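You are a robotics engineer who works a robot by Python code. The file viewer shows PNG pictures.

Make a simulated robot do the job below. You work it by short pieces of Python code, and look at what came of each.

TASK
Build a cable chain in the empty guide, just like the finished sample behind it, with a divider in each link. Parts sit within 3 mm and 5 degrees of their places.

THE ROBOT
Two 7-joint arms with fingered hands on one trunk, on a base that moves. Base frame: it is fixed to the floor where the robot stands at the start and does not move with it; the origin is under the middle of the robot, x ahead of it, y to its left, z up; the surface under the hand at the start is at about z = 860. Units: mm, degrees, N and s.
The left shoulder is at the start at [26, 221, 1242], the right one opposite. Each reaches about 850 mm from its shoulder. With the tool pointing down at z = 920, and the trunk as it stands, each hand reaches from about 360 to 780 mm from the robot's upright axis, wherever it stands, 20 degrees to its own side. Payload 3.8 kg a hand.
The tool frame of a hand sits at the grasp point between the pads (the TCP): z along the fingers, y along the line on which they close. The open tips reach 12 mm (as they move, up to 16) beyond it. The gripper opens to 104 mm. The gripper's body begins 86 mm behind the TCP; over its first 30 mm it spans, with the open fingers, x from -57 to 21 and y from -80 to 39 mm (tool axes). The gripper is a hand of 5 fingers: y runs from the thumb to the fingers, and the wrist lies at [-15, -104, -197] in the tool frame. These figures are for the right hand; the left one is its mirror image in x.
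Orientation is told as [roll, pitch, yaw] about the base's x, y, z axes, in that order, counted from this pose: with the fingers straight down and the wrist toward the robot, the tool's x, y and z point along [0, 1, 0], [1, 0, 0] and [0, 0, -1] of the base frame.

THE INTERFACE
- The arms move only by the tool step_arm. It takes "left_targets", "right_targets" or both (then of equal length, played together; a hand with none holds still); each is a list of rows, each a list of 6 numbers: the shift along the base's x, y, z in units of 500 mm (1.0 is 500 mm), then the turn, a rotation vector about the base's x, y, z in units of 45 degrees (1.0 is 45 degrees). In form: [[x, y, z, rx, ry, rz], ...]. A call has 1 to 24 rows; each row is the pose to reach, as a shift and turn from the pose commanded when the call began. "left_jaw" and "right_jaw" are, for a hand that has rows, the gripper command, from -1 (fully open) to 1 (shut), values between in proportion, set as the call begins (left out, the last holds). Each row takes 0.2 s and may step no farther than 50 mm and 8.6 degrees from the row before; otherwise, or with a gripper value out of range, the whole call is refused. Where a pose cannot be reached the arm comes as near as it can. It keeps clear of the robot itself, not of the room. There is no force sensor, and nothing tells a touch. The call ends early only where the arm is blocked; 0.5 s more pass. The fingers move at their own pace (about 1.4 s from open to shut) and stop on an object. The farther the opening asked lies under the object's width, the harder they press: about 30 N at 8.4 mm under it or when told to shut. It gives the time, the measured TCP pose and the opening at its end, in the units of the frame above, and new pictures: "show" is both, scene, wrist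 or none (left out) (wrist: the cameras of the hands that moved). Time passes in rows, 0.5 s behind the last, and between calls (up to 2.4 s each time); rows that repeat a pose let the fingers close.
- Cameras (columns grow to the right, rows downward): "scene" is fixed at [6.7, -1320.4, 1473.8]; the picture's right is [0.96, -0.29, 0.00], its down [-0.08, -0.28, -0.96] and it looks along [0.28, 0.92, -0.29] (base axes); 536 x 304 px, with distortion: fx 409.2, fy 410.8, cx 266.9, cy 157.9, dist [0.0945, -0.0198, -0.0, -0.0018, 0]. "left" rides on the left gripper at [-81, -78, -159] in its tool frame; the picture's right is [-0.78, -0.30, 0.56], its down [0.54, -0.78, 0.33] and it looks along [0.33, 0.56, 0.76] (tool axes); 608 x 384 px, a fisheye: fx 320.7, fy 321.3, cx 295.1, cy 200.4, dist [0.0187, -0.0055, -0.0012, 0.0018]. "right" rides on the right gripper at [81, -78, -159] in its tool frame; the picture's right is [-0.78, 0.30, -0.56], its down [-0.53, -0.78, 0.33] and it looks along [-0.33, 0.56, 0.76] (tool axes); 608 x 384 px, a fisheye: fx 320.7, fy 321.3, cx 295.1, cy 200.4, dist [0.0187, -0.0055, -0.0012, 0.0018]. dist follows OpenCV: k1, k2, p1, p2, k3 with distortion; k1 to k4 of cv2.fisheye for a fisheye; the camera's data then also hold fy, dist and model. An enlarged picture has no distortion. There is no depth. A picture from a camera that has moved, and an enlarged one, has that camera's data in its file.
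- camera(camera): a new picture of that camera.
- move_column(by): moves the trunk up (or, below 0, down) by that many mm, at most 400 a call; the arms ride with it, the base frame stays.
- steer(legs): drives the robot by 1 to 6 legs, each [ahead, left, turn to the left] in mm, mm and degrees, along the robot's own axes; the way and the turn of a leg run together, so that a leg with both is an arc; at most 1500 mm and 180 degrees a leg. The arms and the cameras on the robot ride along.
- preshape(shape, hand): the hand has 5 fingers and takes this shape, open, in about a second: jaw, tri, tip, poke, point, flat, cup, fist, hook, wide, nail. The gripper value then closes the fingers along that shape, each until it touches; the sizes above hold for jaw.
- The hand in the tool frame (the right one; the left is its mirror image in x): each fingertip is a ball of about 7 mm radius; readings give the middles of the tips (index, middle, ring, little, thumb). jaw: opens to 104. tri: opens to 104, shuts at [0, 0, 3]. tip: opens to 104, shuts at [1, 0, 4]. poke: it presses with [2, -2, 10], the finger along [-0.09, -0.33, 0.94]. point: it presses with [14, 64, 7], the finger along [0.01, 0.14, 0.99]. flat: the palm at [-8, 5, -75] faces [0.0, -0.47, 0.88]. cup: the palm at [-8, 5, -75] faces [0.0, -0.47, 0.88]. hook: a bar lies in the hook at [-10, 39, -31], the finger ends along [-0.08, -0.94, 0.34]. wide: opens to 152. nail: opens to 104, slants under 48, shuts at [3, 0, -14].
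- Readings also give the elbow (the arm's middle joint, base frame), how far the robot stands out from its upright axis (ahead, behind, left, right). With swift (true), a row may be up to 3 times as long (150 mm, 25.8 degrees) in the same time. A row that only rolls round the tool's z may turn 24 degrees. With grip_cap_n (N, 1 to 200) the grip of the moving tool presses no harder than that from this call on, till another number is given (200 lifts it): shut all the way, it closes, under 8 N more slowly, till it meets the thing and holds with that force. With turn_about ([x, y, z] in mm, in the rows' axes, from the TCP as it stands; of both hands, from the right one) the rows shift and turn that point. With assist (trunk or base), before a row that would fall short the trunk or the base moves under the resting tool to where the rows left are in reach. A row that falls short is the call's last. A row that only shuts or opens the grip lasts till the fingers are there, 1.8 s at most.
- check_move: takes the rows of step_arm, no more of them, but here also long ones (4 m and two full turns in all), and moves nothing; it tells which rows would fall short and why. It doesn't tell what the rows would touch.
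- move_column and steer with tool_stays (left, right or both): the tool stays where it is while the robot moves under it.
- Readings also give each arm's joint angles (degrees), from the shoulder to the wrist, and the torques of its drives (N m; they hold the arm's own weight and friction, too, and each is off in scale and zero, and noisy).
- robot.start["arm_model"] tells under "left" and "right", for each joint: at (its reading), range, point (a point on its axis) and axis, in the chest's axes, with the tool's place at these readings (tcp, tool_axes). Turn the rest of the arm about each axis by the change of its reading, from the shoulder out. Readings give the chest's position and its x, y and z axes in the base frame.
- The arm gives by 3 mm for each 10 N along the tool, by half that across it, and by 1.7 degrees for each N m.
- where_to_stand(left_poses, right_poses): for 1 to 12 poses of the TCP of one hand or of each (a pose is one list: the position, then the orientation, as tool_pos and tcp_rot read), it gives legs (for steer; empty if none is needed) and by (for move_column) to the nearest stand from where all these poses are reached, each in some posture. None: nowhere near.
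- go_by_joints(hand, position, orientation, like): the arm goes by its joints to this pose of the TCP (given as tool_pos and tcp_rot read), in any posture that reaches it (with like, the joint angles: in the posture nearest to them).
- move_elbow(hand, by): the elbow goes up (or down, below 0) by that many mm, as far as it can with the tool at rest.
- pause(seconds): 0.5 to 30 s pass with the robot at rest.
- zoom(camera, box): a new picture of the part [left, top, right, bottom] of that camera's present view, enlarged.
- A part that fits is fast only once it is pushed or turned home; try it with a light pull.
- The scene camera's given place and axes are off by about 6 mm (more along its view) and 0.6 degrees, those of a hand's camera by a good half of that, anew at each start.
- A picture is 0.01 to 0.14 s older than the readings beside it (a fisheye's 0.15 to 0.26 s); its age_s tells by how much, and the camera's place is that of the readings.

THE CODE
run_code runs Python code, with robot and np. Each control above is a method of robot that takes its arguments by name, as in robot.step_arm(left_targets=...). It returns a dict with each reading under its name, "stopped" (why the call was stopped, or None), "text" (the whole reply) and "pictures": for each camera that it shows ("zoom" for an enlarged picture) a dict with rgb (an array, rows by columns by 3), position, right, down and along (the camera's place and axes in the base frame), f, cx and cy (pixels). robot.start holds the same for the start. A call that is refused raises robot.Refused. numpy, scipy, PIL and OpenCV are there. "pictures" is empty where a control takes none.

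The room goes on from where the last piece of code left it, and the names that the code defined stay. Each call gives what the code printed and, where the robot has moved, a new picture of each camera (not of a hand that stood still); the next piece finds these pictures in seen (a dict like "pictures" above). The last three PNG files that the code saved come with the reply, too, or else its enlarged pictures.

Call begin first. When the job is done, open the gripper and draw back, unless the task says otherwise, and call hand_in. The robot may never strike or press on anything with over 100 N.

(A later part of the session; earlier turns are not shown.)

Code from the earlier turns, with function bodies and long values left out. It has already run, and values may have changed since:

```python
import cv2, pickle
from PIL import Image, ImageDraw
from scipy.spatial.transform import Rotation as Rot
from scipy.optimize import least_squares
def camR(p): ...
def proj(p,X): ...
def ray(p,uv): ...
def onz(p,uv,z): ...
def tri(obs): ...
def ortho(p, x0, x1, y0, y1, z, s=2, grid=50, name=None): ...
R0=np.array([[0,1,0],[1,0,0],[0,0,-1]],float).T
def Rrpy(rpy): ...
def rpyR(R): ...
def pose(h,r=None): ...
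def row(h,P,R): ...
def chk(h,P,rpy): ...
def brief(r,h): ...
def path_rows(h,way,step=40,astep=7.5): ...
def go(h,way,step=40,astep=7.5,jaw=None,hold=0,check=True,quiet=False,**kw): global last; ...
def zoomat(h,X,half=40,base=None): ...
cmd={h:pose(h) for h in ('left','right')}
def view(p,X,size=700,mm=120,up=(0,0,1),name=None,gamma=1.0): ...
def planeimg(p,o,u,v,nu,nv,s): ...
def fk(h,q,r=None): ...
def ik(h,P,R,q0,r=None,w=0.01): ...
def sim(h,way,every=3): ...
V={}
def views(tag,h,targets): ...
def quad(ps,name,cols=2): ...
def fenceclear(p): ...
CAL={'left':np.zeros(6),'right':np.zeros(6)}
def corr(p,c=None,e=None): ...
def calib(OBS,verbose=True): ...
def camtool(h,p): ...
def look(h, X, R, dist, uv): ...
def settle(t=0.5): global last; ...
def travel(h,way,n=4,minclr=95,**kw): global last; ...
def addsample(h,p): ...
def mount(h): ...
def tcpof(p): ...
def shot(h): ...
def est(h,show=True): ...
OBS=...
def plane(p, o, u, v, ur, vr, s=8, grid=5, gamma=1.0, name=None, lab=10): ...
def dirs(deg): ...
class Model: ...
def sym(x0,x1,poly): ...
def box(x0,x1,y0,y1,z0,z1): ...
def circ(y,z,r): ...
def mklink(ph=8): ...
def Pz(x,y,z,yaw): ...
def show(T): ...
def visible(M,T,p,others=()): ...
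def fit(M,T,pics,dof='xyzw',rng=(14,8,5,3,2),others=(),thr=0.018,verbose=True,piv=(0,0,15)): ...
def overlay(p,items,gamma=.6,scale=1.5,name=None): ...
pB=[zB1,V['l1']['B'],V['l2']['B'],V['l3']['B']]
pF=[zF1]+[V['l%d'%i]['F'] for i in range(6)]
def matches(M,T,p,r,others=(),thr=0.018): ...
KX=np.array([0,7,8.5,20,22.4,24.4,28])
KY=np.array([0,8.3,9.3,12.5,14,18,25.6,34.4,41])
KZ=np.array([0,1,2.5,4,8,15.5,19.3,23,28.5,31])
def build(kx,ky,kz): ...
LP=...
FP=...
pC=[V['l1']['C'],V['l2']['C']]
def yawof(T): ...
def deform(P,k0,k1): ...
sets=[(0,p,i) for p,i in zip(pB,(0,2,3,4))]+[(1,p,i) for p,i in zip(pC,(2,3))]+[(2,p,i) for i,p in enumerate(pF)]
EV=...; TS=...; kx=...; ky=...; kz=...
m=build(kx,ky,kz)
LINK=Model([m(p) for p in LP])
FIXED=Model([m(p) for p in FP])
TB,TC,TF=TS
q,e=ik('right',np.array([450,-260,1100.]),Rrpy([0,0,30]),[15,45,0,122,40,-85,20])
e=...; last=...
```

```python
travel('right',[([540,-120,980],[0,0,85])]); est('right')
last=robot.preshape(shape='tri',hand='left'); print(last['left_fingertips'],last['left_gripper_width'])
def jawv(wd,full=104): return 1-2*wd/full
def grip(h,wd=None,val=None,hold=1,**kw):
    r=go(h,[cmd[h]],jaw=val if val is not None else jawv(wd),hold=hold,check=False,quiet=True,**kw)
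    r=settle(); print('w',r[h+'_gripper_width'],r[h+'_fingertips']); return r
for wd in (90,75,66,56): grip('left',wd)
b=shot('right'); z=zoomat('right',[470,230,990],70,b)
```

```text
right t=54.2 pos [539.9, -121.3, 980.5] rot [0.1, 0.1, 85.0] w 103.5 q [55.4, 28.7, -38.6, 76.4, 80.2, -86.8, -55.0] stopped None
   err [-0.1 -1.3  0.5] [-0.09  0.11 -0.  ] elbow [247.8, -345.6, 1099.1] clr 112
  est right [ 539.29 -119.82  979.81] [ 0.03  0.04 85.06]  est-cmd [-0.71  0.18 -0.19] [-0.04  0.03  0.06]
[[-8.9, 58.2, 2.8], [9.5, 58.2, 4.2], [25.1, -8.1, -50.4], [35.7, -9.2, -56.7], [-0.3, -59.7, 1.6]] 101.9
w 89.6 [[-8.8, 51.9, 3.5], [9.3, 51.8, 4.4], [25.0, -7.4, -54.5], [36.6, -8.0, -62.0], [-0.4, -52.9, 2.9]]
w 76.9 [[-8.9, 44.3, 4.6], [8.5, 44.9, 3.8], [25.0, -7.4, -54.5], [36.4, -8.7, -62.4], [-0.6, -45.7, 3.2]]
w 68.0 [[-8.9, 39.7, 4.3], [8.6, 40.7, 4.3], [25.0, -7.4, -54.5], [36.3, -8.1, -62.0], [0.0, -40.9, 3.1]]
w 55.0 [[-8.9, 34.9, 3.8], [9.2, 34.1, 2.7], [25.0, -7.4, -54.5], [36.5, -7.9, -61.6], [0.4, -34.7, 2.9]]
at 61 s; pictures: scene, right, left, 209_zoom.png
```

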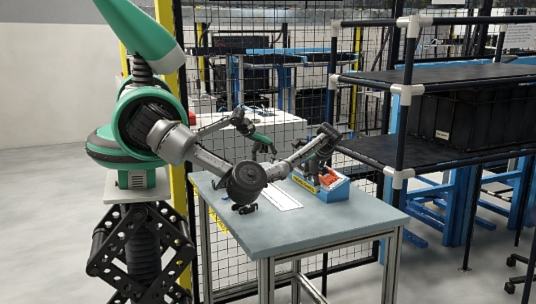

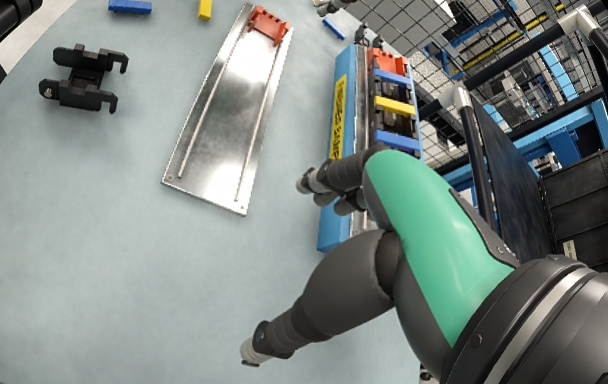

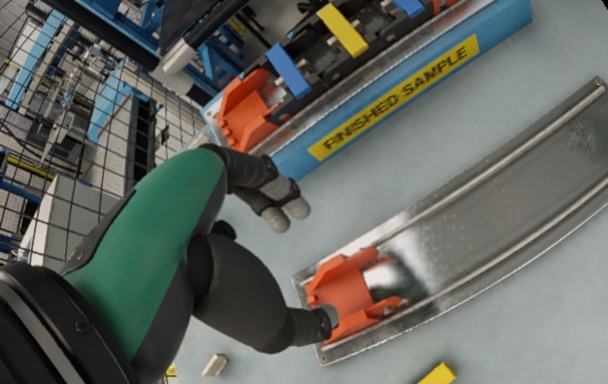

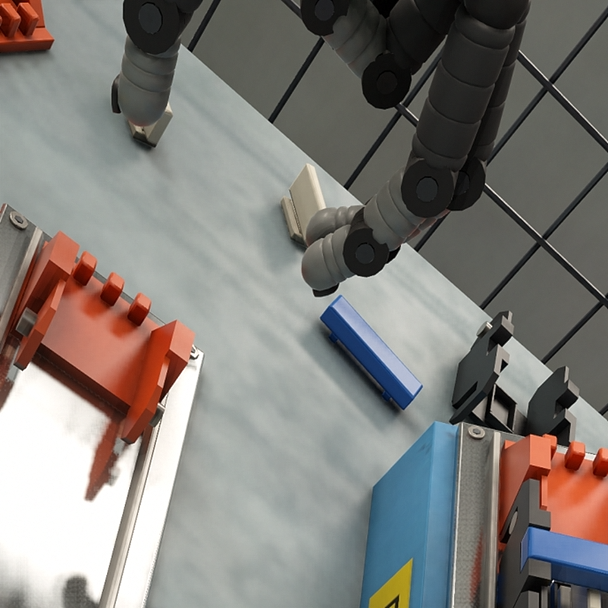

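```python
def Rax(ax,deg): return Rot.from_rotvec(np.array(ax,float)/np.linalg.norm(ax)*deg,degrees=True).as_matrix()
def camfor(h,P,R):
    cp,cr=mount(h)
    return {'position':P+R@cp,'right':R@cr[0],'down':R@cr[1],'along':R@cr[2],'f':320.7,'fy':321.3,'cx':295.1,'cy':200.4,'dist':[0.0187,-0.0055,-0.0012,0.0018],'model':'fisheye'}
T={'F':([462,245,872],45),'E':([495,-40,862],80),'C':([326,-10,875],60)}
v=views('r0','right',T)
R=Rax([1,0,0],25)@Rrpy([0,0,75]); P=np.array([550,-30,980.])
c=camfor('right',P,R); print(c['position'],proj(c,[[470,200,890],[470,200,960],[490,0,870]]))
q,e=ik('right',P,R,last['right_joint angles']); print(q,e,fk('right',q)[2][3])
```

```text
[ 451.16 -146.96 1101.45] [[169.7  133.48]
 [191.96  85.01]
 [153.9  287.12]]
[ 45.18  21.04 -30.01  75.2   87.83 -70.83 -53.02] 0.0008222321987880245 [ 231.03 -312.52 1053.72]
at 61 s; pictures: 212_zoom.png, 213_zoom.png, 214_zoom.png
```

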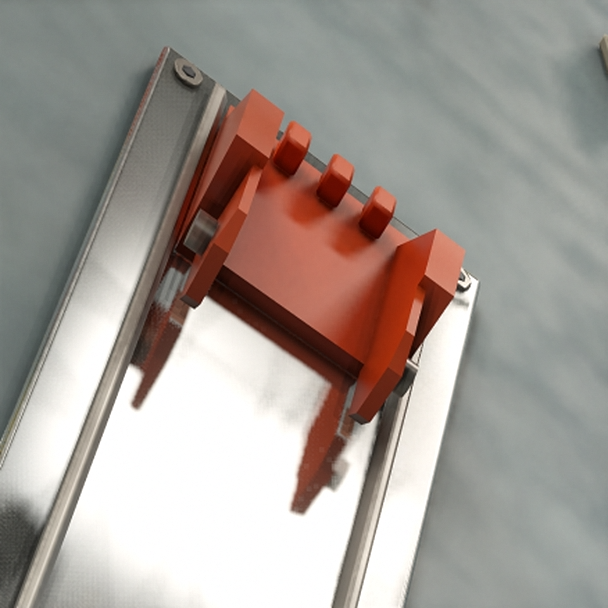

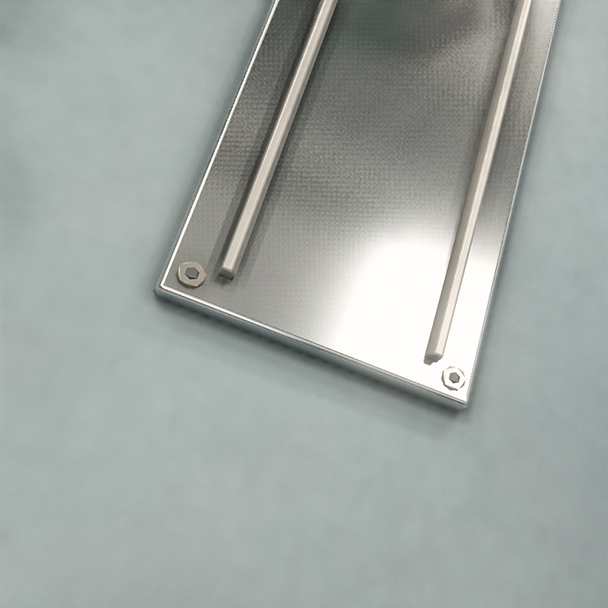

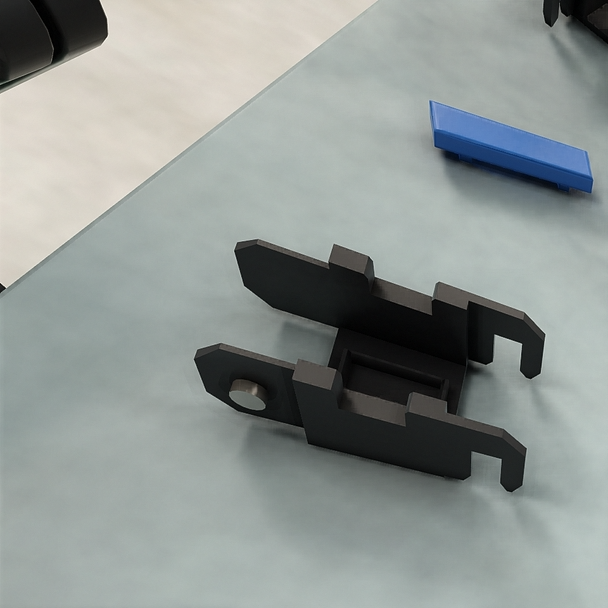

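```python
WATCH=(np.array([550,-30,985.]),Rax([1,0,0],25)@Rrpy([0,0,75]))
travel('right',[WATCH]); est('right')
T={'F':([462,245,872],45),'E':([495,-40,862],75),'H':([470,230,985],60)}
v=views('r1','right',T)
```

```text
right t=63.1 pos [550.1, -30.9, 983.9] rot [6.5, -24.2, 73.8] w 103.5 q [45.4, 21.4, -29.7, 75.7, 88.0, -71.1, -52.8] stopped None
   err [ 0.1 -0.9 -1.1] [ 0.   -0.36  0.11] elbow [227.4, -314.8, 1053.8] clr 112
  est right [549.98 -31.78 984.24] [  6.62 -24.22  73.69]  est-cmd [-0.02 -1.78 -0.76] [ 0.06 -0.26  0.06]
at 63 s; pictures: scene, right, 220_zoom.png, 221_zoom.png, 222_zoom.png
```

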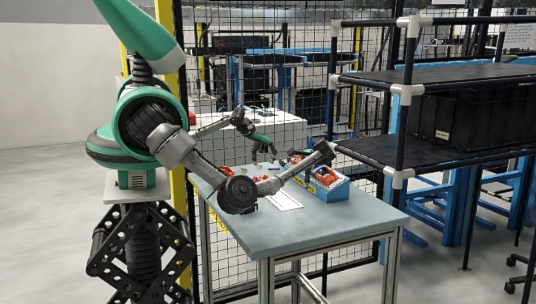

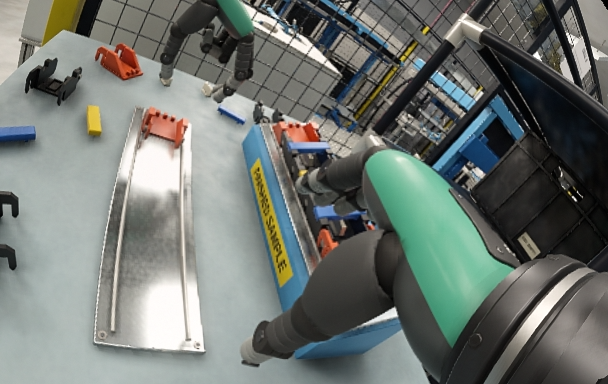

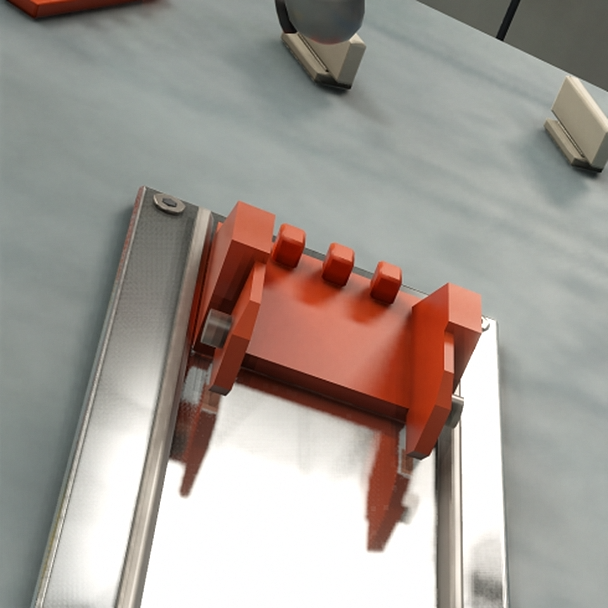

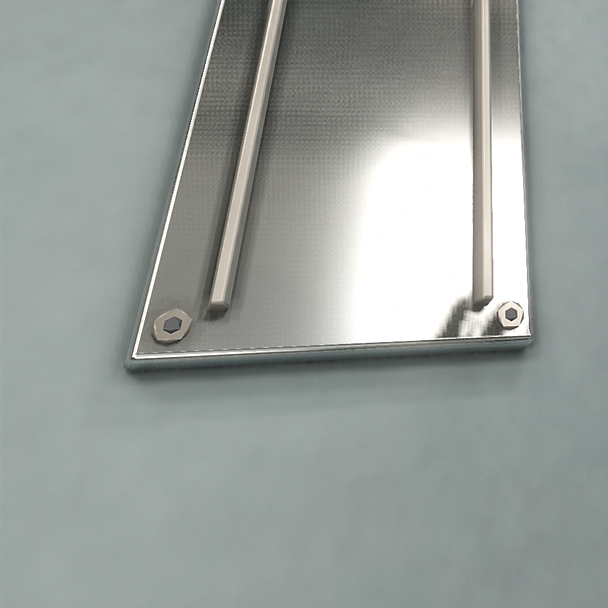

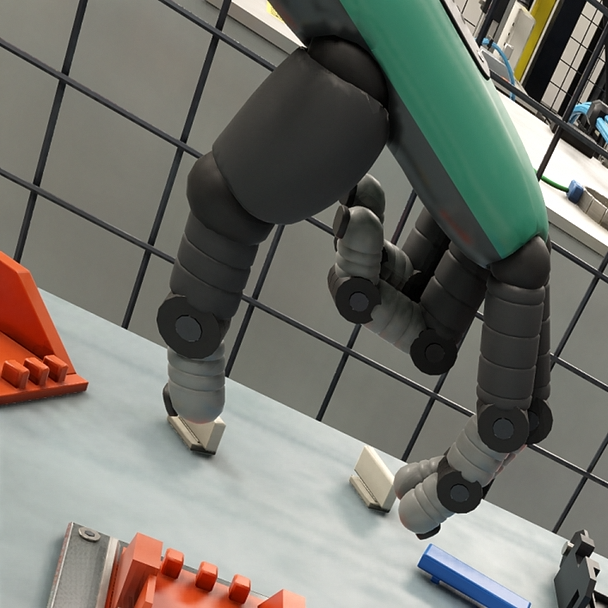

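```python
calL=CAL['left'].copy()
OBS2=OBS+[(V['r0']['F'],7,dict(s2=(187,71),b3=(252,88),b4=(284,113),b1=(236,136),b2=(270,160),a4=(437,228),a3=(465,250),a2=(426,274),a1=(455,295))),
(V['r0']['E'],7,dict(s4=(191,272),s3=(454,377))),
(V['r1']['F'],8,dict(s2=(168,202),b3=(239,201),b4=(275,214),b1=(233,240),b2=(270,253),a4=(449,283),a3=(481,295),a2=(448,320),a1=(480,332))),
(V['r1']['E'],8,dict(s4=(173,324),s3=(511,314)))]
XP,_=calib(OBS2); CAL['left']=calL
for t in ('r0','r1'): fit(FIXED,TF,[V[t]['F']],'xzw'); fit(FIXED,TF,[V[t]['F']],'xyzuvw')
fit(LINK,TC,[V['r0']['C']],'xyw')
fit(LINK,TC,[V['r0']['C']]+pC,'xyzw')
```

```text
0 {'c2': (-1.5, -0.2)} rms 0.58
1 {} rms 0.66
1 {} rms 0.93
2 {} rms 0.53
2 {} rms 0.21
3 {'b3': (2.1, 2.2), 'b4': (0.2, 2.2), 'a3': (-1.9, -0.2)} rms 0.97
4 {'c1': (-1.3, -1.6)} rms 0.75
0 {'p2': (1.1, -2.5)} rms 1.05
2 {} rms 0.61
3 {'q2': (-0.2, -1.7)} rms 0.92
4 {} rms 0.53
5 {'b1': (-1.6, 0.3), 'b4': (1.8, -0.9)} rms 0.72
6 {'c1': (-0.4, 3.8)} rms 0.94
6 {} rms 0.53
7 {'b2': (-1.5, -1.9)} rms 0.88
7 {} rms 0.72
8 {'b1': (-1.6, 0.3), 'a1': (1.9, 0.3)} rms 0.71
8 {} rms 0.92
left [-3.46 -1.46  2.6   0.18 -0.04  0.21] [0.5  0.48 0.69 0.1  0.08 0.1 ]
right [ 2.65 -0.28 -3.91 -0.22  0.03  0.07] [0.99 1.27 1.09 0.14 0.14 0.12]
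[[-0.01 -0.16 -0.09 -0.04  0.02 -0.04]
 [-0.1   0.05 -0.02  0.03  0.05 -0.06]
 [ 0.04  0.21 -0.09  0.04 -0.01  0.02]
 [ 0.03  0.27  0.23  0.06  0.04  0.06]
 [-0.09 -0.04 -0.49 -0.   -0.03  0.04]
 [ 0.05 -0.36 -0.12 -0.12 -0.03  0.01]
 [ 0.04  0.03  0.5  -0.02 -0.11 -0.01]
 [ 0.08 -0.26 -0.03 -0.06  0.   -0.02]
 [-0.04  0.21  0.15  0.06 -0.02  0.02]]
s1 [494.44 291.34 868.54] [0.28 0.28 0.7 ]
s2 [416.74 282.16 869.02] [0.23 0.22 0.64]
a1 [490.6  229.39 900.01] [0.24 0.23 0.63]
a2 [482.74 228.58 899.78] [0.23 0.23 0.63]
a3 [488.65 247.21 899.87] [0.23 0.23 0.64]
a4 [480.73 246.42 899.8 ] [0.23 0.23 0.63]
b2 [442.9  223.67 899.7 ] [0.21 0.21 0.62]
b1 [435.07 222.87 899.35] [0.21 0.21 0.61]
b4 [440.8  241.63 899.76] [0.2  0.21 0.62]
b3 [432.97 240.86 899.65] [0.2  0.21 0.61]
c1 [484.45 283.07 872.77] [0.27 0.27 0.72]
c2 [428.53 276.34 872.74] [0.23 0.22 0.65]
s3 [534.3  -42.77 869.08] [0.65 0.77 0.81]
s4 [456.51 -52.12 869.27] [0.61 0.8  0.81]
p1 [313.5  273.41 895.25] [0.38 0.31 0.78]
p2 [305.33 273.25 894.47] [0.41 0.32 0.8 ]
q1 [256.94 272.62 894.1 ] [0.51 0.39 0.86]
q2 [265.09 272.81 894.32] [0.49 0.38 0.85]
fit [460.73 244.08 869.28] rpy [0.00 0.00 6.73] n 591 / 778 med 0.51 inl 0.79
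fit [460.58 249.84 866.12] rpy [0.28 -0.13 6.77] n 637 / 778 med 0.27 inl 0.90
fit [460.98 244.08 867.58] rpy [0.00 0.00 6.65] n 634 / 776 med 0.61 inl 0.78
fit [460.86 248.18 865.54] rpy [0.28 0.00 6.75] n 661 / 775 med 0.31 inl 0.87
fit [327.00 -8.85 863.15] rpy [0.00 0.00 -67.66] n 1090 / 1223 med 0.90 inl 0.79
fit [326.74 -10.19 864.22] rpy [0.00 0.00 -67.91] n 2927 / 3617 med 0.95 inl 0.77
at 63 s; pictures: none, as the robot has not moved
```

```python
CAL['left']=np.array([-3.46,-1.46,2.6,.18,-.04,.21])
kx=np.array([0,7,8.3,20,22.4,24.4,28.]); ky=np.array([0,8.3,9.3,13.3,14.4,18,25.6,34.4,41]); kz=np.array([0,1.3,2,3.1,7.3,14.8,19.1,22.9,28,31.])
m=build(kx,ky,kz); LINK=Model([m(p) for p in LP]); FIXED=Model([m(p) for p in FP])
TB=fit(LINK,TB,pB,'xyzw'); TC=fit(LINK,TC,pC+[V['r0']['C']],'xyzw'); TF=fit(FIXED,TF,pF+[V['r0']['F'],V['r1']['F']],'xyzw'); TS=[TB,TC,TF]
sets=[(0,p,i) for p,i in zip(pB,(0,2,3,4))]+[(1,p,i) for p,i in zip(pC+[V['r0']['C']],(2,3,7))]+[(2,p,i) for i,p in enumerate(pF+[V['r0']['F'],V['r1']['F']])]
SP={k:[(p,i,d[k]) for p,i,d in OBS2 if k in d] for k in ('s1','s2','s3','s4')}
EV=np.zeros((9,6)); XS=np.array([XP[k] for k in SP])
for r_ in (7,4,3):
    k0=(kx,ky,kz); m=build(*k0); LINK=Model([m(p) for p in LP]); FIXED=Model([m(p) for p in FP]); MM=[LINK,LINK,FIXED]
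    D=[]
    for o,p,i in sets:
        P,q,n,w_=matches(MM[o],TS[o],corr(p,CAL[p['h']],EV[i]),r_)
        ok=(P[:,1]<1) if o==2 else np.ones(len(P),bool)
        D.append((o,p,i,P[ok],q[ok],n[ok],w_[ok]))
    def unpack(x):
        c={'left':x[:6],'right':x[6:12]}; T=[Pz(*x[12+4*j:16+4*j]) for j in range(3)]
        return c,T,(kx,ky,np.r_[0,x[24:33]]),x[33:87].reshape(9,6),x[87:].reshape(4,3)
    def f(x):
        c,T,k1,E,XS=unpack(x); out=[]
        for o,p,i,P,q,n,w_ in D:
            out.append(.2*((proj(corr(p,c[p['h']],E[i]),deform(P,k0,k1)@T[o][1].T+T[o][0])-q)*n).sum(1)*w_)
        for X,k in zip(XS,SP):
            for p,i,uv in SP[k]: out.append(.5*(proj(corr(p,c[p['h']],E[i]),X)[0]-uv))
        return np.concatenate(out+[(x[24:33]-KZ[1:])*.2,x[:12]/np.tile([4,4,4,.4,.4,.4],2)*.3,(E/[.25,.25,.25,.06,.06,.06]).ravel()*.3,[10*(T[0][0][2]-T[1][0][2])]])
    x0=np.r_[CAL['left'],CAL['right'],np.concatenate([np.r_[T[0],yawof(T)] for T in TS]),kz[1:],EV.ravel(),XS.ravel()]
    s=least_squares(f,x0,loss='soft_l1',f_scale=.3,max_nfev=15)
    c,TS,(kx,ky,kz),EV,XS=unpack(s.x); CAL.update(c)
    print(c,np.median(np.abs(s.fun))/.2,[show(T) for T in TS]); print(kz)
print(EV); print(XS)
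m=build(kx,ky,kz); LINK=Model([m(p) for p in LP]); FIXED=Model([m(p) for p in FP]); TB,TC,TF=TS
for p in pF: fit(FIXED,TF,[p],'xyw')
for p in pB: fit(LINK,TB,[p],'xyw')
d=XS[0]+XS[1]-XS[2]-XS[3]; print('guide yaw',np.degrees(np.arctan2(-d[0],d[1])),(XS-TF[0])@TF[1])
```

```text
fit [285.49 254.73 864.18] rpy [0.00 0.00 -179.27] n 3984 / 5095 med 0.60 inl 0.75
fit [326.49 -8.66 862.90] rpy [0.00 0.00 -68.04] n 2662 / 3603 med 0.43 inl 0.80
fit [460.69 243.75 869.26] rpy [0.00 0.00 6.73] n 5619 / 7190 med 0.79 inl 0.78
{'left': array([-3.07, -1.58,  2.75,  0.19,  0.06,  0.09]), 'right': array([ 3.87, -1.67, -3.81, -0.07,  0.16,  0.01])} 0.4671421837348298 ['[285.85 255.26 863.29] rpy [0.00 0.00 -179.32]', '[327.01 -7.89 863.29] rpy [0.00 0.00 -68.02]', '[460.92 244.07 869.45] rpy [0.00 0.00 6.68]']
[ 0.    1.69  1.95  3.29  7.23 15.01 19.04 22.99 28.06 31.01]
{'left': array([-2.98, -1.91,  2.67,  0.26,  0.07,  0.14]), 'right': array([ 4.3 , -1.75, -4.1 , -0.06,  0.2 ,  0.06])} 0.33318237982813736 ['[285.68 254.98 863.18] rpy [0.00 0.00 -179.23]', '[327.11 -8.25 863.18] rpy [0.00 0.00 -67.95]', '[460.84 243.94 869.36] rpy [0.00 0.00 6.79]']
[ 0.    1.64  1.92  3.42  7.26 14.97 19.13 23.01 28.02 31.04]
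{'left': array([-2.98, -2.01,  2.47,  0.29,  0.09,  0.17]), 'right': array([ 4.54, -1.77, -4.27, -0.06,  0.2 ,  0.1 ])} 0.29691956148346593 ['[285.59 254.86 863.30] rpy [0.00 0.00 -179.18]', '[327.25 -8.44 863.30] rpy [0.00 0.00 -67.90]', '[460.86 243.93 869.44] rpy [0.00 0.00 6.85]']
[ 0.    1.55  1.98  3.46  7.31 14.87 19.13 22.97 27.97 31.  ]
[[ 0.2  -0.94 -0.03  0.03  0.01 -0.04]
 [-0.1   0.11  0.1  -0.01  0.04 -0.06]
 [ 0.08  0.4  -0.24 -0.   -0.02  0.04]
 [ 0.35  0.69  0.25 -0.    0.09  0.1 ]
 [-0.26 -0.17 -0.85  0.03 -0.05 -0.  ]
 [-0.14 -0.53 -0.34 -0.03 -0.04  0.03]
 [-0.09  0.07  1.48  0.03 -0.03 -0.01]
 [ 0.28 -0.92  0.   -0.02  0.03  0.  ]
 [-0.17  0.85  0.15  0.01 -0.03 -0.01]]
[[494.44 291.42 869.04]
 [416.87 282.16 869.34]
 [534.74 -42.24 869.36]
 [456.89 -51.53 869.53]]
fit [460.62 244.90 869.44] rpy [0.00 0.00 7.08] n 707 / 783 med 0.38 inl 0.94
fit [460.99 243.99 869.44] rpy [0.00 0.00 7.05] n 779 / 864 med 0.34 inl 0.98
fit [460.67 243.57 869.44] rpy [0.00 0.00 6.93] n 698 / 784 med 0.36 inl 0.97
fit [460.74 243.31 869.44] rpy [0.00 0.00 6.76] n 744 / 803 med 0.23 inl 0.98
fit [460.75 244.01 869.44] rpy [0.00 0.00 6.65] n 702 / 790 med 0.39 inl 0.97
fit [460.83 244.90 869.44] rpy [0.00 0.00 6.66] n 781 / 855 med 0.44 inl 0.93
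fit [459.56 244.80 869.44] rpy [0.00 0.00 6.91] n 675 / 747 med 0.84 inl 0.74
fit [285.44 255.61 863.30] rpy [0.00 0.00 -179.14] n 1093 / 1312 med 0.22 inl 0.95
fit [285.35 254.50 863.30] rpy [0.00 0.00 -179.19] n 1070 / 1277 med 0.28 inl 0.95
fit [285.82 254.47 863.30] rpy [0.00 0.00 -179.26] n 1183 / 1287 med 0.34 inl 0.95
fit [284.58 254.72 863.30] rpy [0.00 0.00 -179.14] n 1029 / 1134 med 0.41 inl 0.94
guide yaw 6.863358579688832 [[  39.     43.15   -0.4 ]
 [ -39.12   43.2    -0.1 ]
 [  39.22 -292.94   -0.08]
 [ -39.17 -292.88    0.09]]
at 63 s; pictures: none, as the robot has not moved
```

```python
travel('right',[([540,-150,1010],Rax([1,0,0],10)@Rrpy([0,0,75]))])
travel('left',[([600,230,1040],[0,0,0])]); est('left')
b=shot('left')
V['s0']={'full':b}
for k,X in enumerate([[660,205,945],[668,145,945],[675,85,945]]): V['s0'][k]=zoomat('left',X,50,b)
```

```text
right t=65.0 pos [539.5, -150.8, 1009.3] rot [2.9, -9.5, 74.6] w 103.5 q [49.4, 33.9, -28.8, 81.3, 85.7, -83.6, -49.2] stopped None
   err [-0.5 -0.8 -0.7] [-0.08  0.31 -0.13] elbow [226.1, -373.2, 1088.6] clr 112
left t=66.9 pos [598.9, 229.3, 1041.5] rot [0.0, 0.0, 0.2] w 55.1 q [48.8, 30.7, -25.3, 93.5, 31.2, -88.5, 23.7] stopped None
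   err [-1.1 -0.7  1.5] [0.  0.  0.2] elbow [229.6, 359.0, 1082.6] clr 170
  est left [ 598.98  230.01 1042.19] [ 0.11 -0.1   0.25]  est-cmd [-1.02  0.01  2.19] [ 0.11 -0.1   0.25]
at 67 s; pictures: scene, right, left, 232_zoom.png, 233_zoom.png, 234_zoom.png
```

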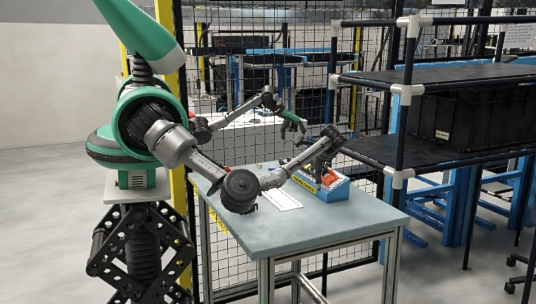

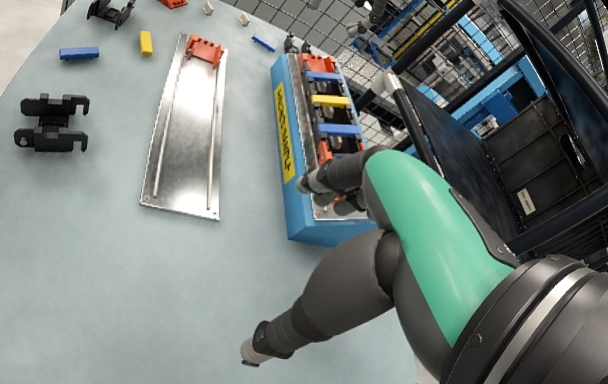

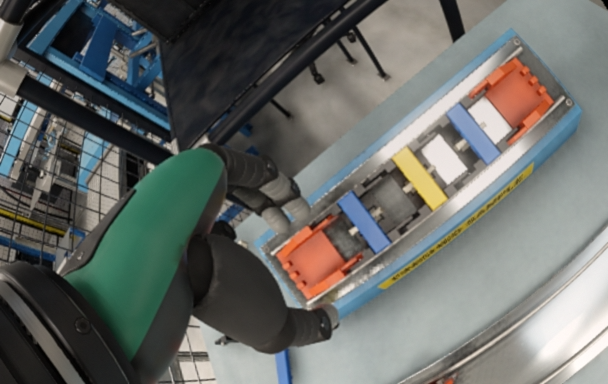

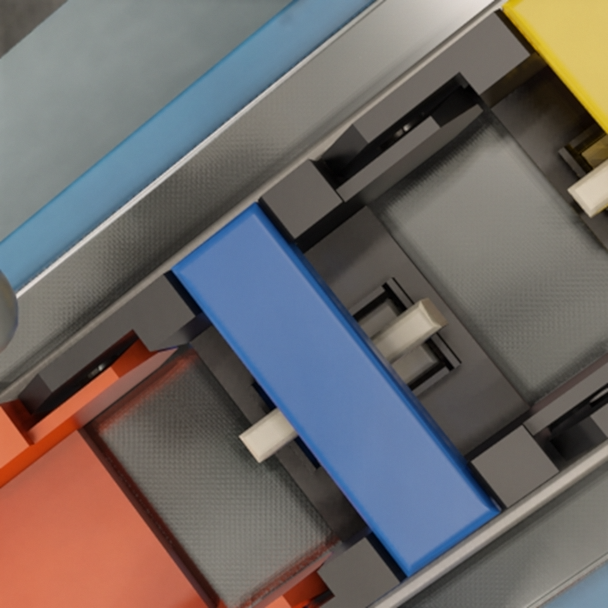

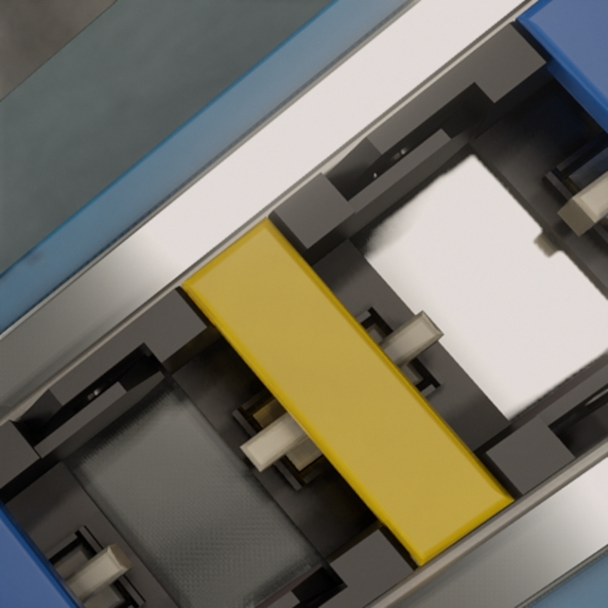

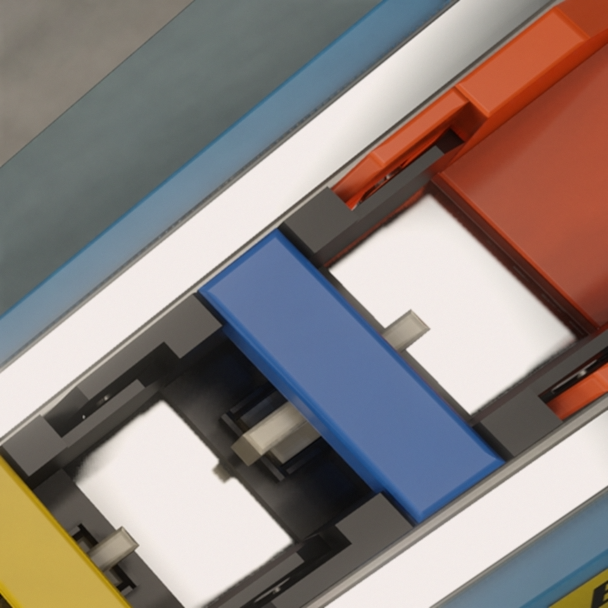

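```python
ZT=863.3; ZP=869.4
def mul(A,B): return (A[0]+A[1]@B[0],A[1]@B[1])
def inv(A): return (-A[1].T@A[0],A[1].T)
def tr(x=0,y=0,z=0): return (np.array([x,y,z],float),np.eye(3))
def tableclear(p):
    xe=243-0.12*p[1]
    return np.hypot(max(0,xe-p[0]),max(0,p[2]-895))
def travel(h,way,n=4,minclr=95,**kw):
    global last
    pts=path_rows(h,way,kw.pop('step',40),kw.pop('astep',7.5))
    for i in range(0,len(pts),n):
        ch=pts[i:i+n]
        for k in range(4):
            q=np.array(last[h+'_joint angles'],float); c=1e9; ct=1e9
            for P,R in ch:
                q,e=ik(h,P,R,q); J=fk(h,q)[2]; c=min(c,fenceclear(J[3])); ct=min(ct,tableclear(J[3]))
            if c>=minclr and ct>=100: break
            if k==3 or (c<minclr and ct<100): print('predicted elbow',J[3],c,ct); brief(last,h); raise RuntimeError('elbow')
            e0=last[h+'_elbow']; last=robot.move_elbow(hand=h,by=-30 if c<minclr else 30); print('  elbow moved',e0,last[h+'_elbow'])
        r=go(h,ch,step=50,astep=8.5,quiet=True,**kw)
    r=settle()
    brief(r,h); p,R=pose(h)
    print('   err',p-cmd[h][0],Rot.from_matrix(R@cmd[h][1].T).as_rotvec(degrees=True),'elbow',r[h+'_elbow'],'clr %.0f %.0f'%(fenceclear(r[h+'_elbow']),tableclear(r[h+'_elbow'])))
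    return r
def tocmd(p,T): return mul(mul(cmd[p['h']],inv(tcpof(p))),T)
def hand_at(T,z,dyaw=0,off=(0,0)):
    # upright hand over a part standing upright
    y=yawof(T); c=T[0]+T[1]@np.array([off[0],off[1],0.])
    return (np.array([c[0],c[1],T[0][2]+z]),Rrpy([0,0,y+dyaw]))
travel('right',[([520,-260,1050],[0,0,75])])
grip('left',80)
travel('left',[([450,130,1000],[0,0,-30]),hand_at(TC,75)])
b=shot('left'); z=zoomat('left',TC[0]+[0,0,15],75,b)
T1=fit(LINK,TC,[z],'xyw'); print(show(tocmd(z,T1))); fit(LINK,TC,[z],'xyzuvw')
overlay(z,[(LINK,T1)],name='a.png');
```

```text
right t=68.5 pos [520.0, -259.5, 1048.6] rot [-0.1, -0.2, 74.9] w 103.5 q [52.3, 45.6, -26.5, 84.0, 87.8, -93.3, -51.8] stopped None
   err [ 0.   0.5 -1.4] [ 0.17 -0.15 -0.1 ] elbow [205.4, -420.2, 1122.2] clr 941 244
w 78.9 [[-9.3, 47.2, 3.8], [9.4, 47.0, 3.1], [25.0, -7.4, -54.5], [36.5, -7.9, -61.6], [0.1, -47.5, 2.2]]
left t=74.1 pos [325.8, -8.3, 936.4] rot [0.2, 0.1, -67.6] w 78.9 q [25.0, 31.2, -45.2, 129.4, 45.0, -79.5, -4.3] stopped None
   err [-1.45  0.14 -1.9 ] [ 0.17 -0.15  0.3 ] elbow [144.7, 354.0, 1007.8] clr 166 126
fit [326.99 -8.44 863.30] rpy [0.00 0.00 -67.91] n 1009 / 1334 med 0.39 inl 0.94
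[328.99 -8.91 863.28] rpy [-0.22 0.00 -68.21]
fit [326.80 -8.45 863.73] rpy [-0.16 -0.19 -67.92] n 1026 / 1333 med 0.27 inl 0.96
at 74 s; pictures: scene, right, left, a.png
```

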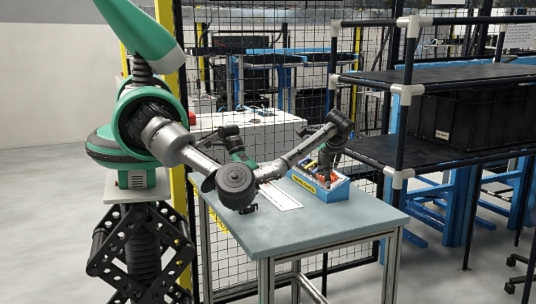

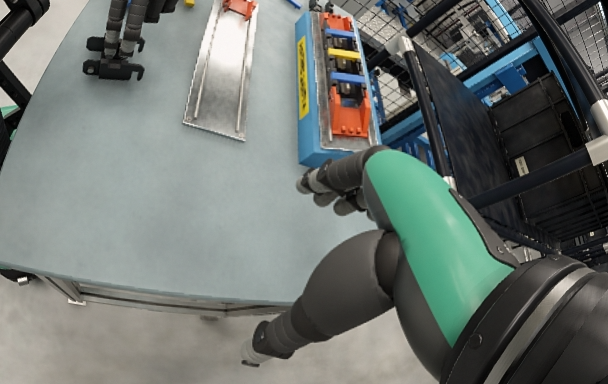

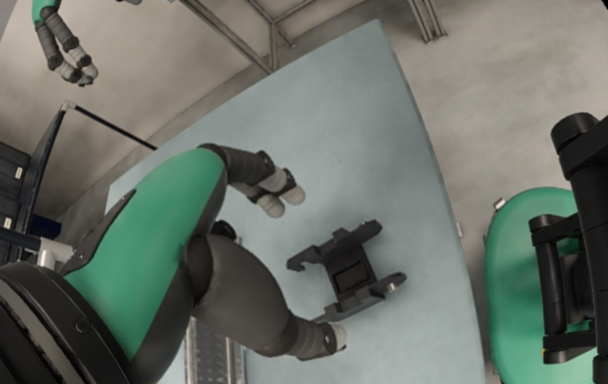

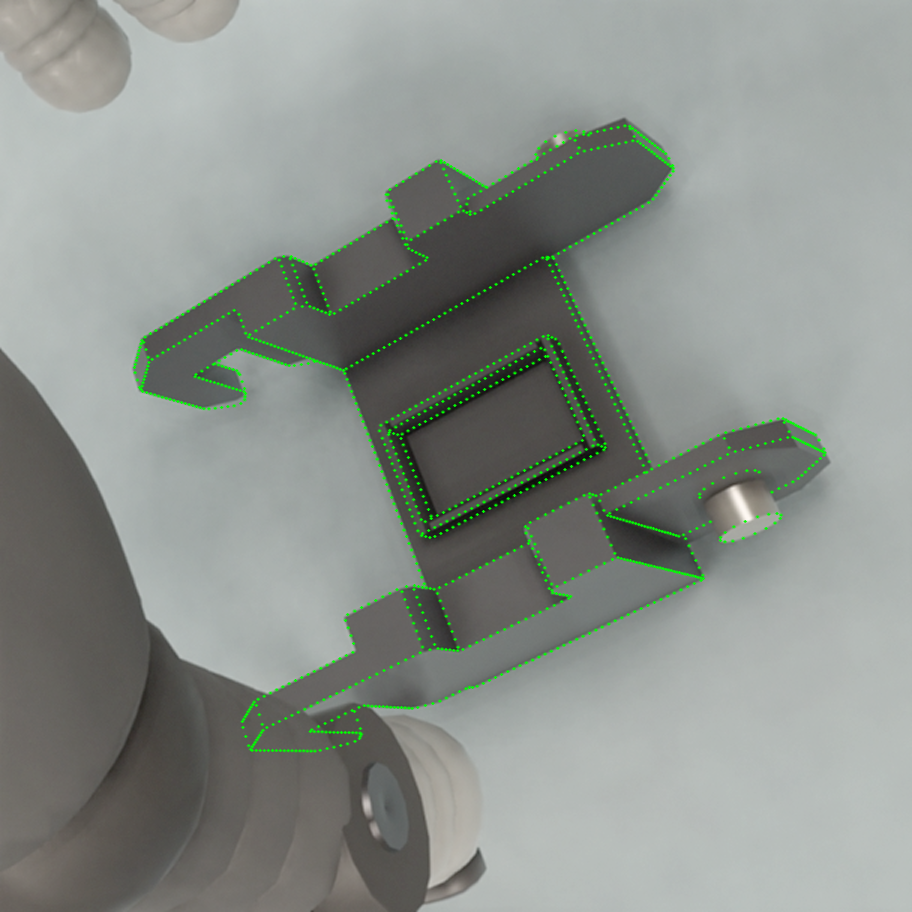

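```python
Tc=tocmd(z,T1)
def flat(T): return Pz(*T[0],yawof(T))
Tc=flat(Tc)
travel('left',[hand_at(Tc,45),hand_at(Tc,20.5)],step=20)
b=shot('left'); z=zoomat('left',TC[0]+[0,0,15],100,b)
T1=fit(LINK,TC,[z],'xyw'); Tin=mul(inv(tcpof(z)),T1); print('link in tool',Tin[0],Tin[1][:,0])
zr=zoomat('right',TC[0]+[0,0,25],45)
```

```text
left t=75.7 pos [327.2, -10.2, 883.6] rot [0.2, 0.2, -68.1] w 78.9 q [21.0, 32.2, -48.0, 124.1, 41.9, -71.5, -8.7] stopped None
   err [-1.79 -1.29 -0.18] [ 0.26 -0.11  0.11] elbow [122.0, 357.9, 1004.9] clr 162 135
fit [327.01 -7.97 863.30] rpy [0.00 0.00 -67.89] n 893 / 1323 med 0.49 inl 0.96
link in tool [-0.32 -1.24 21.  ] [ 0.  1. -0.]
at 76 s; pictures: scene, left, 255_zoom.png, 257_zoom.png
```

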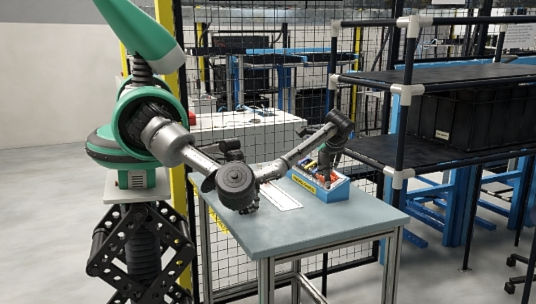

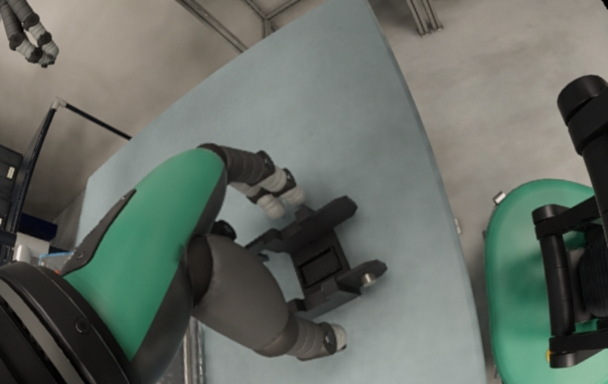

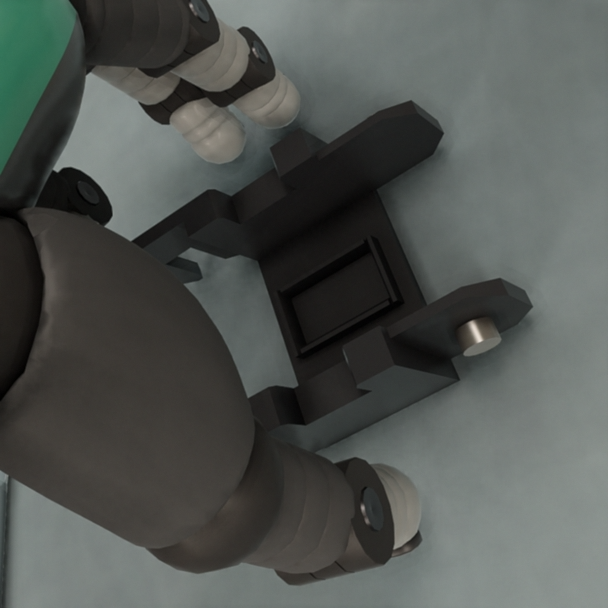

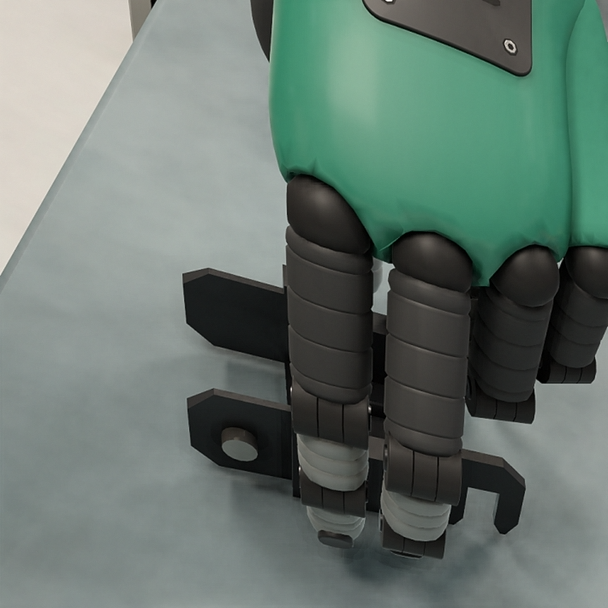

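```python
P,R=cmd['left']; go('left',[(P+R@[0,-1,0],R)],quiet=True)
grip('left',60); grip('left',val=1,grip_cap_n=20,hold=3)
def inhand(M,Tg,half=95,dof='xyzuvw',name=None,zc=15,h='left',**kw):
    b=shot(h); W=mul(tcpof(b),Tg); z=zoomat(h,mul(W,tr(0,0,zc))[0],half,b)
    W=fit(M,mul(tcpof(z),Tg),[z],dof,**kw); Ti=mul(inv(tcpof(z)),W)
    print('in tool',Ti[0],'tilt',Rot.from_matrix(R0@Ti[1]).as_rotvec(degrees=True))
    if name: overlay(z,[(M,W)],name=name)
    return Ti,z,W
Tin,z,W=inhand(LINK,mul(tr(0,1,0),Tin))
P,R=cmd['left']; go('left',[(P+[0,0,60],R)],step=15); settle()
Tin,z,W=inhand(LINK,Tin,name='a.png'); print(last['left_gripper_width'])
```

```text
w 59.5 [[-8.8, 37.4, 3.6], [8.3, 37.3, 3.5], [25.0, -7.4, -54.5], [36.5, -7.9, -61.6], [0.5, -37.9, 3.2]]
w 47.5 [[-8.7, 32.1, 2.6], [7.6, 32.2, 3.9], [25.6, -4.4, -65.6], [36.3, -5.8, -70.0], [-0.3, -32.4, 3.3]]
fit [326.88 -6.89 863.58] rpy [-0.07 -0.16 -67.72] n 848 / 1321 med 0.33 inl 0.95
in tool [-0.85 -0.3  21.13] tilt [-0.26 -0.35  0.34]
left t=81.4 pos [328.5, -8.6, 943.1] rot [0.2, 0.2, -68.0] w 20.3 q [26.4, 31.0, -45.0, 129.0, 46.4, -80.2, -4.6] stopped None
   err [-0.12 -0.62 -0.68] [ 0.26 -0.11  0.21]
fit [327.72 -8.71 922.24] rpy [0.31 -0.38 -66.51] n 241 / 1321 med 0.53 inl 0.82
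in tool [-1.3   0.53 22.78] tilt [ 0.03 -0.52  1.58]
2.6
at 82 s; pictures: scene, left, a.png
```

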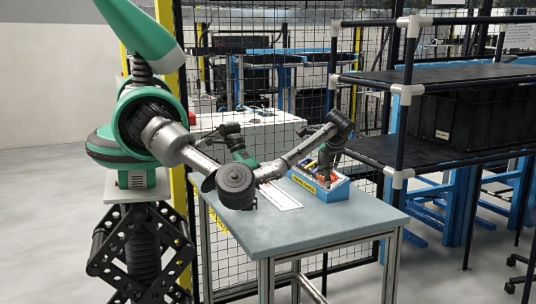

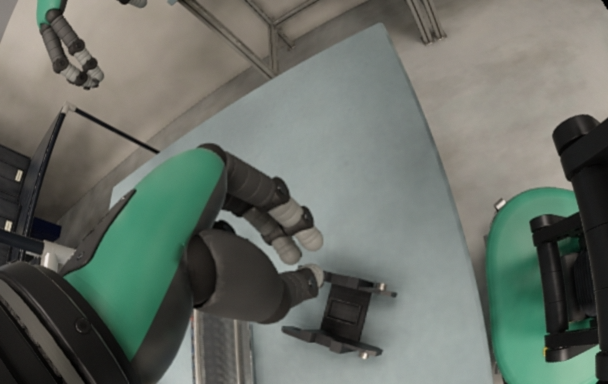

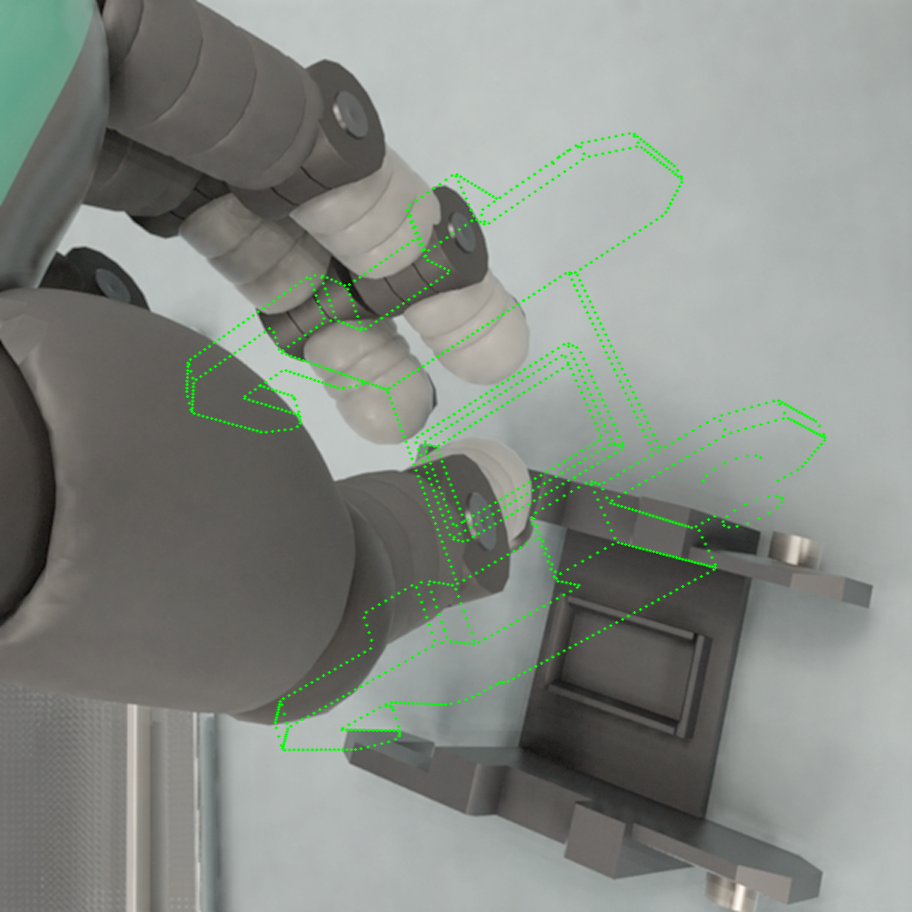

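```python
import glob,os
fs=sorted(glob.glob('*zoom.png')); print(fs[-5:]); print(sorted(glob.glob('2[5-9]*')))
Image.open(fs[-2]).resize((912,912),Image.BICUBIC).save('a.png')
zr=zoomat('right',TC[0]+[0,0,35],45); Image.fromarray(zr['rgb']).save('b.png')
print(last['text'])
```

```text
[]
[]
Traceback (most recent call last):
  File "code39", line 4, in <module>
    Image.open(fs[-2]).resize((912,912),Image.BICUBIC).save('a.png')
               ~~^^^^
IndexError: list index out of range
at 82 s; pictures: none, as the robot has not moved
```

```python
print(os.getcwd(),os.listdir('.'))
print(last['text'])
```

```text
/workdir/runs/start0 ['now.json', '.link', '.new', 'a.png', '.mark', 'c.png', '.shown', 'printed.txt', 'pics', 'b.png']
clock: 82.0
left_tool_pos: [329.1, -9.0, 943.3]
left_tcp_rot: [0.2, 0.2, -68.1]
left_gripper_width: 2.6
left_shape: tri
left_fingertips: [[-8.9, 8.5, 3.7], [9.1, 8.3, 3.9], [25.0, -6.6, -56.1], [36.5, -9.7, -61.0], [0.4, -7.8, 2.6]]
left_joint angles: [26.6, 30.9, -44.9, 129.0, 46.5, -80.3, -4.5]
left_joint torques: [8.9, -0.14, 4.37, 3.7, 0.05, 0.83, -0.21]
left_elbow: [152.0, 352.7, 1014.7]
right_tool_pos: [518.7, -259.1, 1048.1]
right_tcp_rot: [-0.1, -0.2, 74.9]
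right_gripper_width: 103.5
right_shape: jaw
right_fingertips: [[6.4, 58.2, 3.5], [-11.2, 58.8, 4.0], [-27.9, 58.7, 0.3], [-42.5, 57.4, -19.7], [-0.4, -58.1, 1.8]]
right_joint angles: [52.3, 45.5, -26.5, 84.0, 87.8, -93.2, -51.8]
right_joint torques: [15.7, 4.69, 7.52, 4.62, 0.61, 0.58, 0.09]
right_elbow: [205.4, -420.2, 1122.2]
trunk travel left (down, up): [-315.0, 142.0]
robot x, y, heading: [-0.2, 1.7, 0.1]
stands out: [585.0, 323.0, 419.0, 494.0]
chest position: [-13.2, 0.2, 1244.3]
chest axes: [[0.9985, 0.0, -0.0539], [0.0, 1.0, 0.0001], [0.0539, -0.0001, 0.9985]]
at 82 s; pictures: none, as the robot has not moved
```

```python
fs=sorted(glob.glob('pics/*zoom.png')); print(fs[-4:])
Image.open(fs[-2]).resize((912,912),Image.BICUBIC).save('a.png')
zr=zoomat('right',TC[0]+[0,0,35],45); Image.fromarray(zr['rgb']).save('b.png')
```

```text
['pics/255_zoom.png', 'pics/257_zoom.png', 'pics/266_zoom.png', 'pics/271_zoom.png']
at 82 s; pictures: a.png, b.png
```

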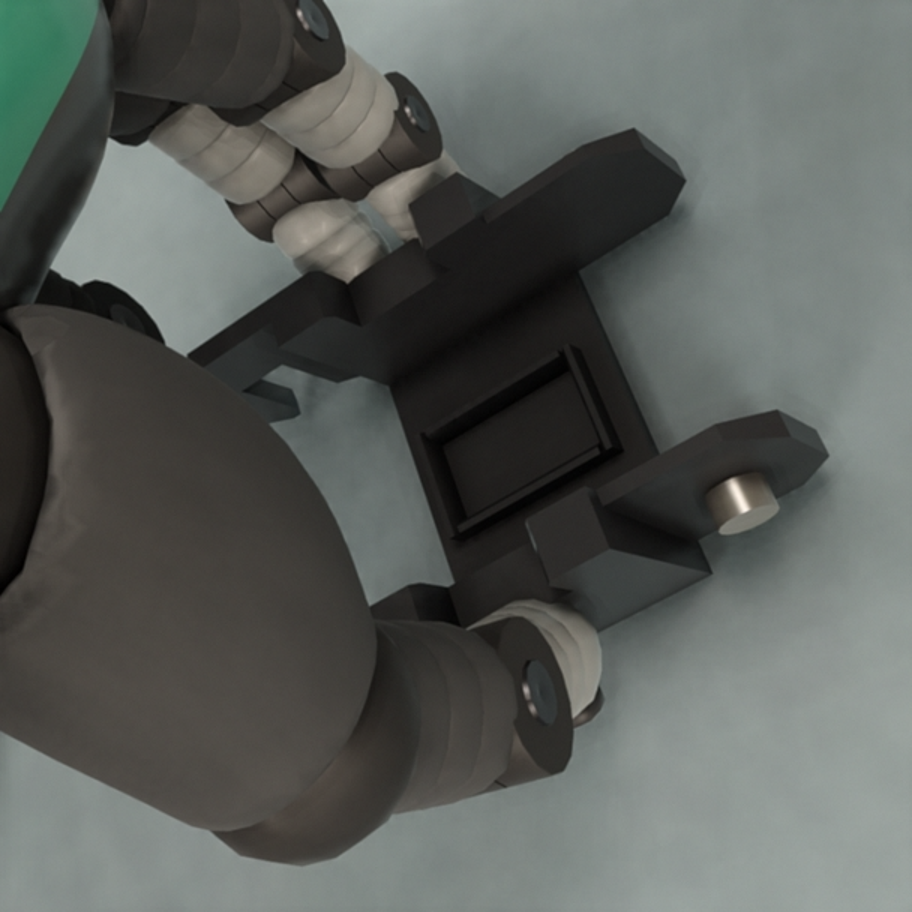

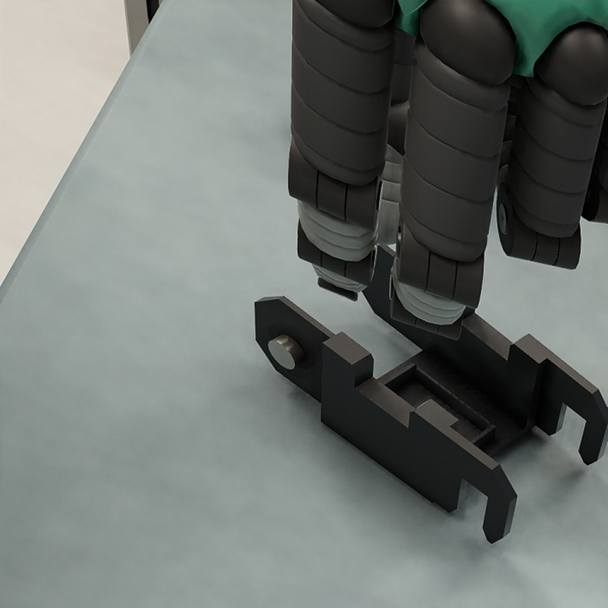

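```python
im=np.array(Image.open(fs[-2]).convert('RGB')); print(Image.open(fs[-2]).info)
def balls(p,TCP,tips,im,scale=1.5):
    p=corr(p); im=im.copy()
    for t in tips:
        X=TCP[0]+TCP[1]@np.array(t); d=X-p['position']; d/=np.linalg.norm(d); a=np.cross(d,[0.1,0,1]); a/=np.linalg.norm(a); b_=np.cross(d,a)
        for x,y in (proj(p,[X+7*(a*np.cos(s)+b_*np.sin(s)) for s in np.arange(40)*np.pi/20])+.5)*scale-.5: cv2.circle(im,(int(x),int(y)),1,(255,0,0),-1)
    return im
Image.fromarray(balls(z,tcpof(z),last['left_fingertips'],overlay(z,[]))).save('a.png')
print(onz(corr(z),np.array([(615,877),(627,822),(690,528),(700,503)])/1.5,894.3))
```

```text
{}
[[330.49  50.57 894.3 ]
 [328.14  43.   894.3 ]
 [315.1    0.37 894.3 ]
 [313.15  -3.37 894.3 ]]
at 82 s; pictures: a.png
```

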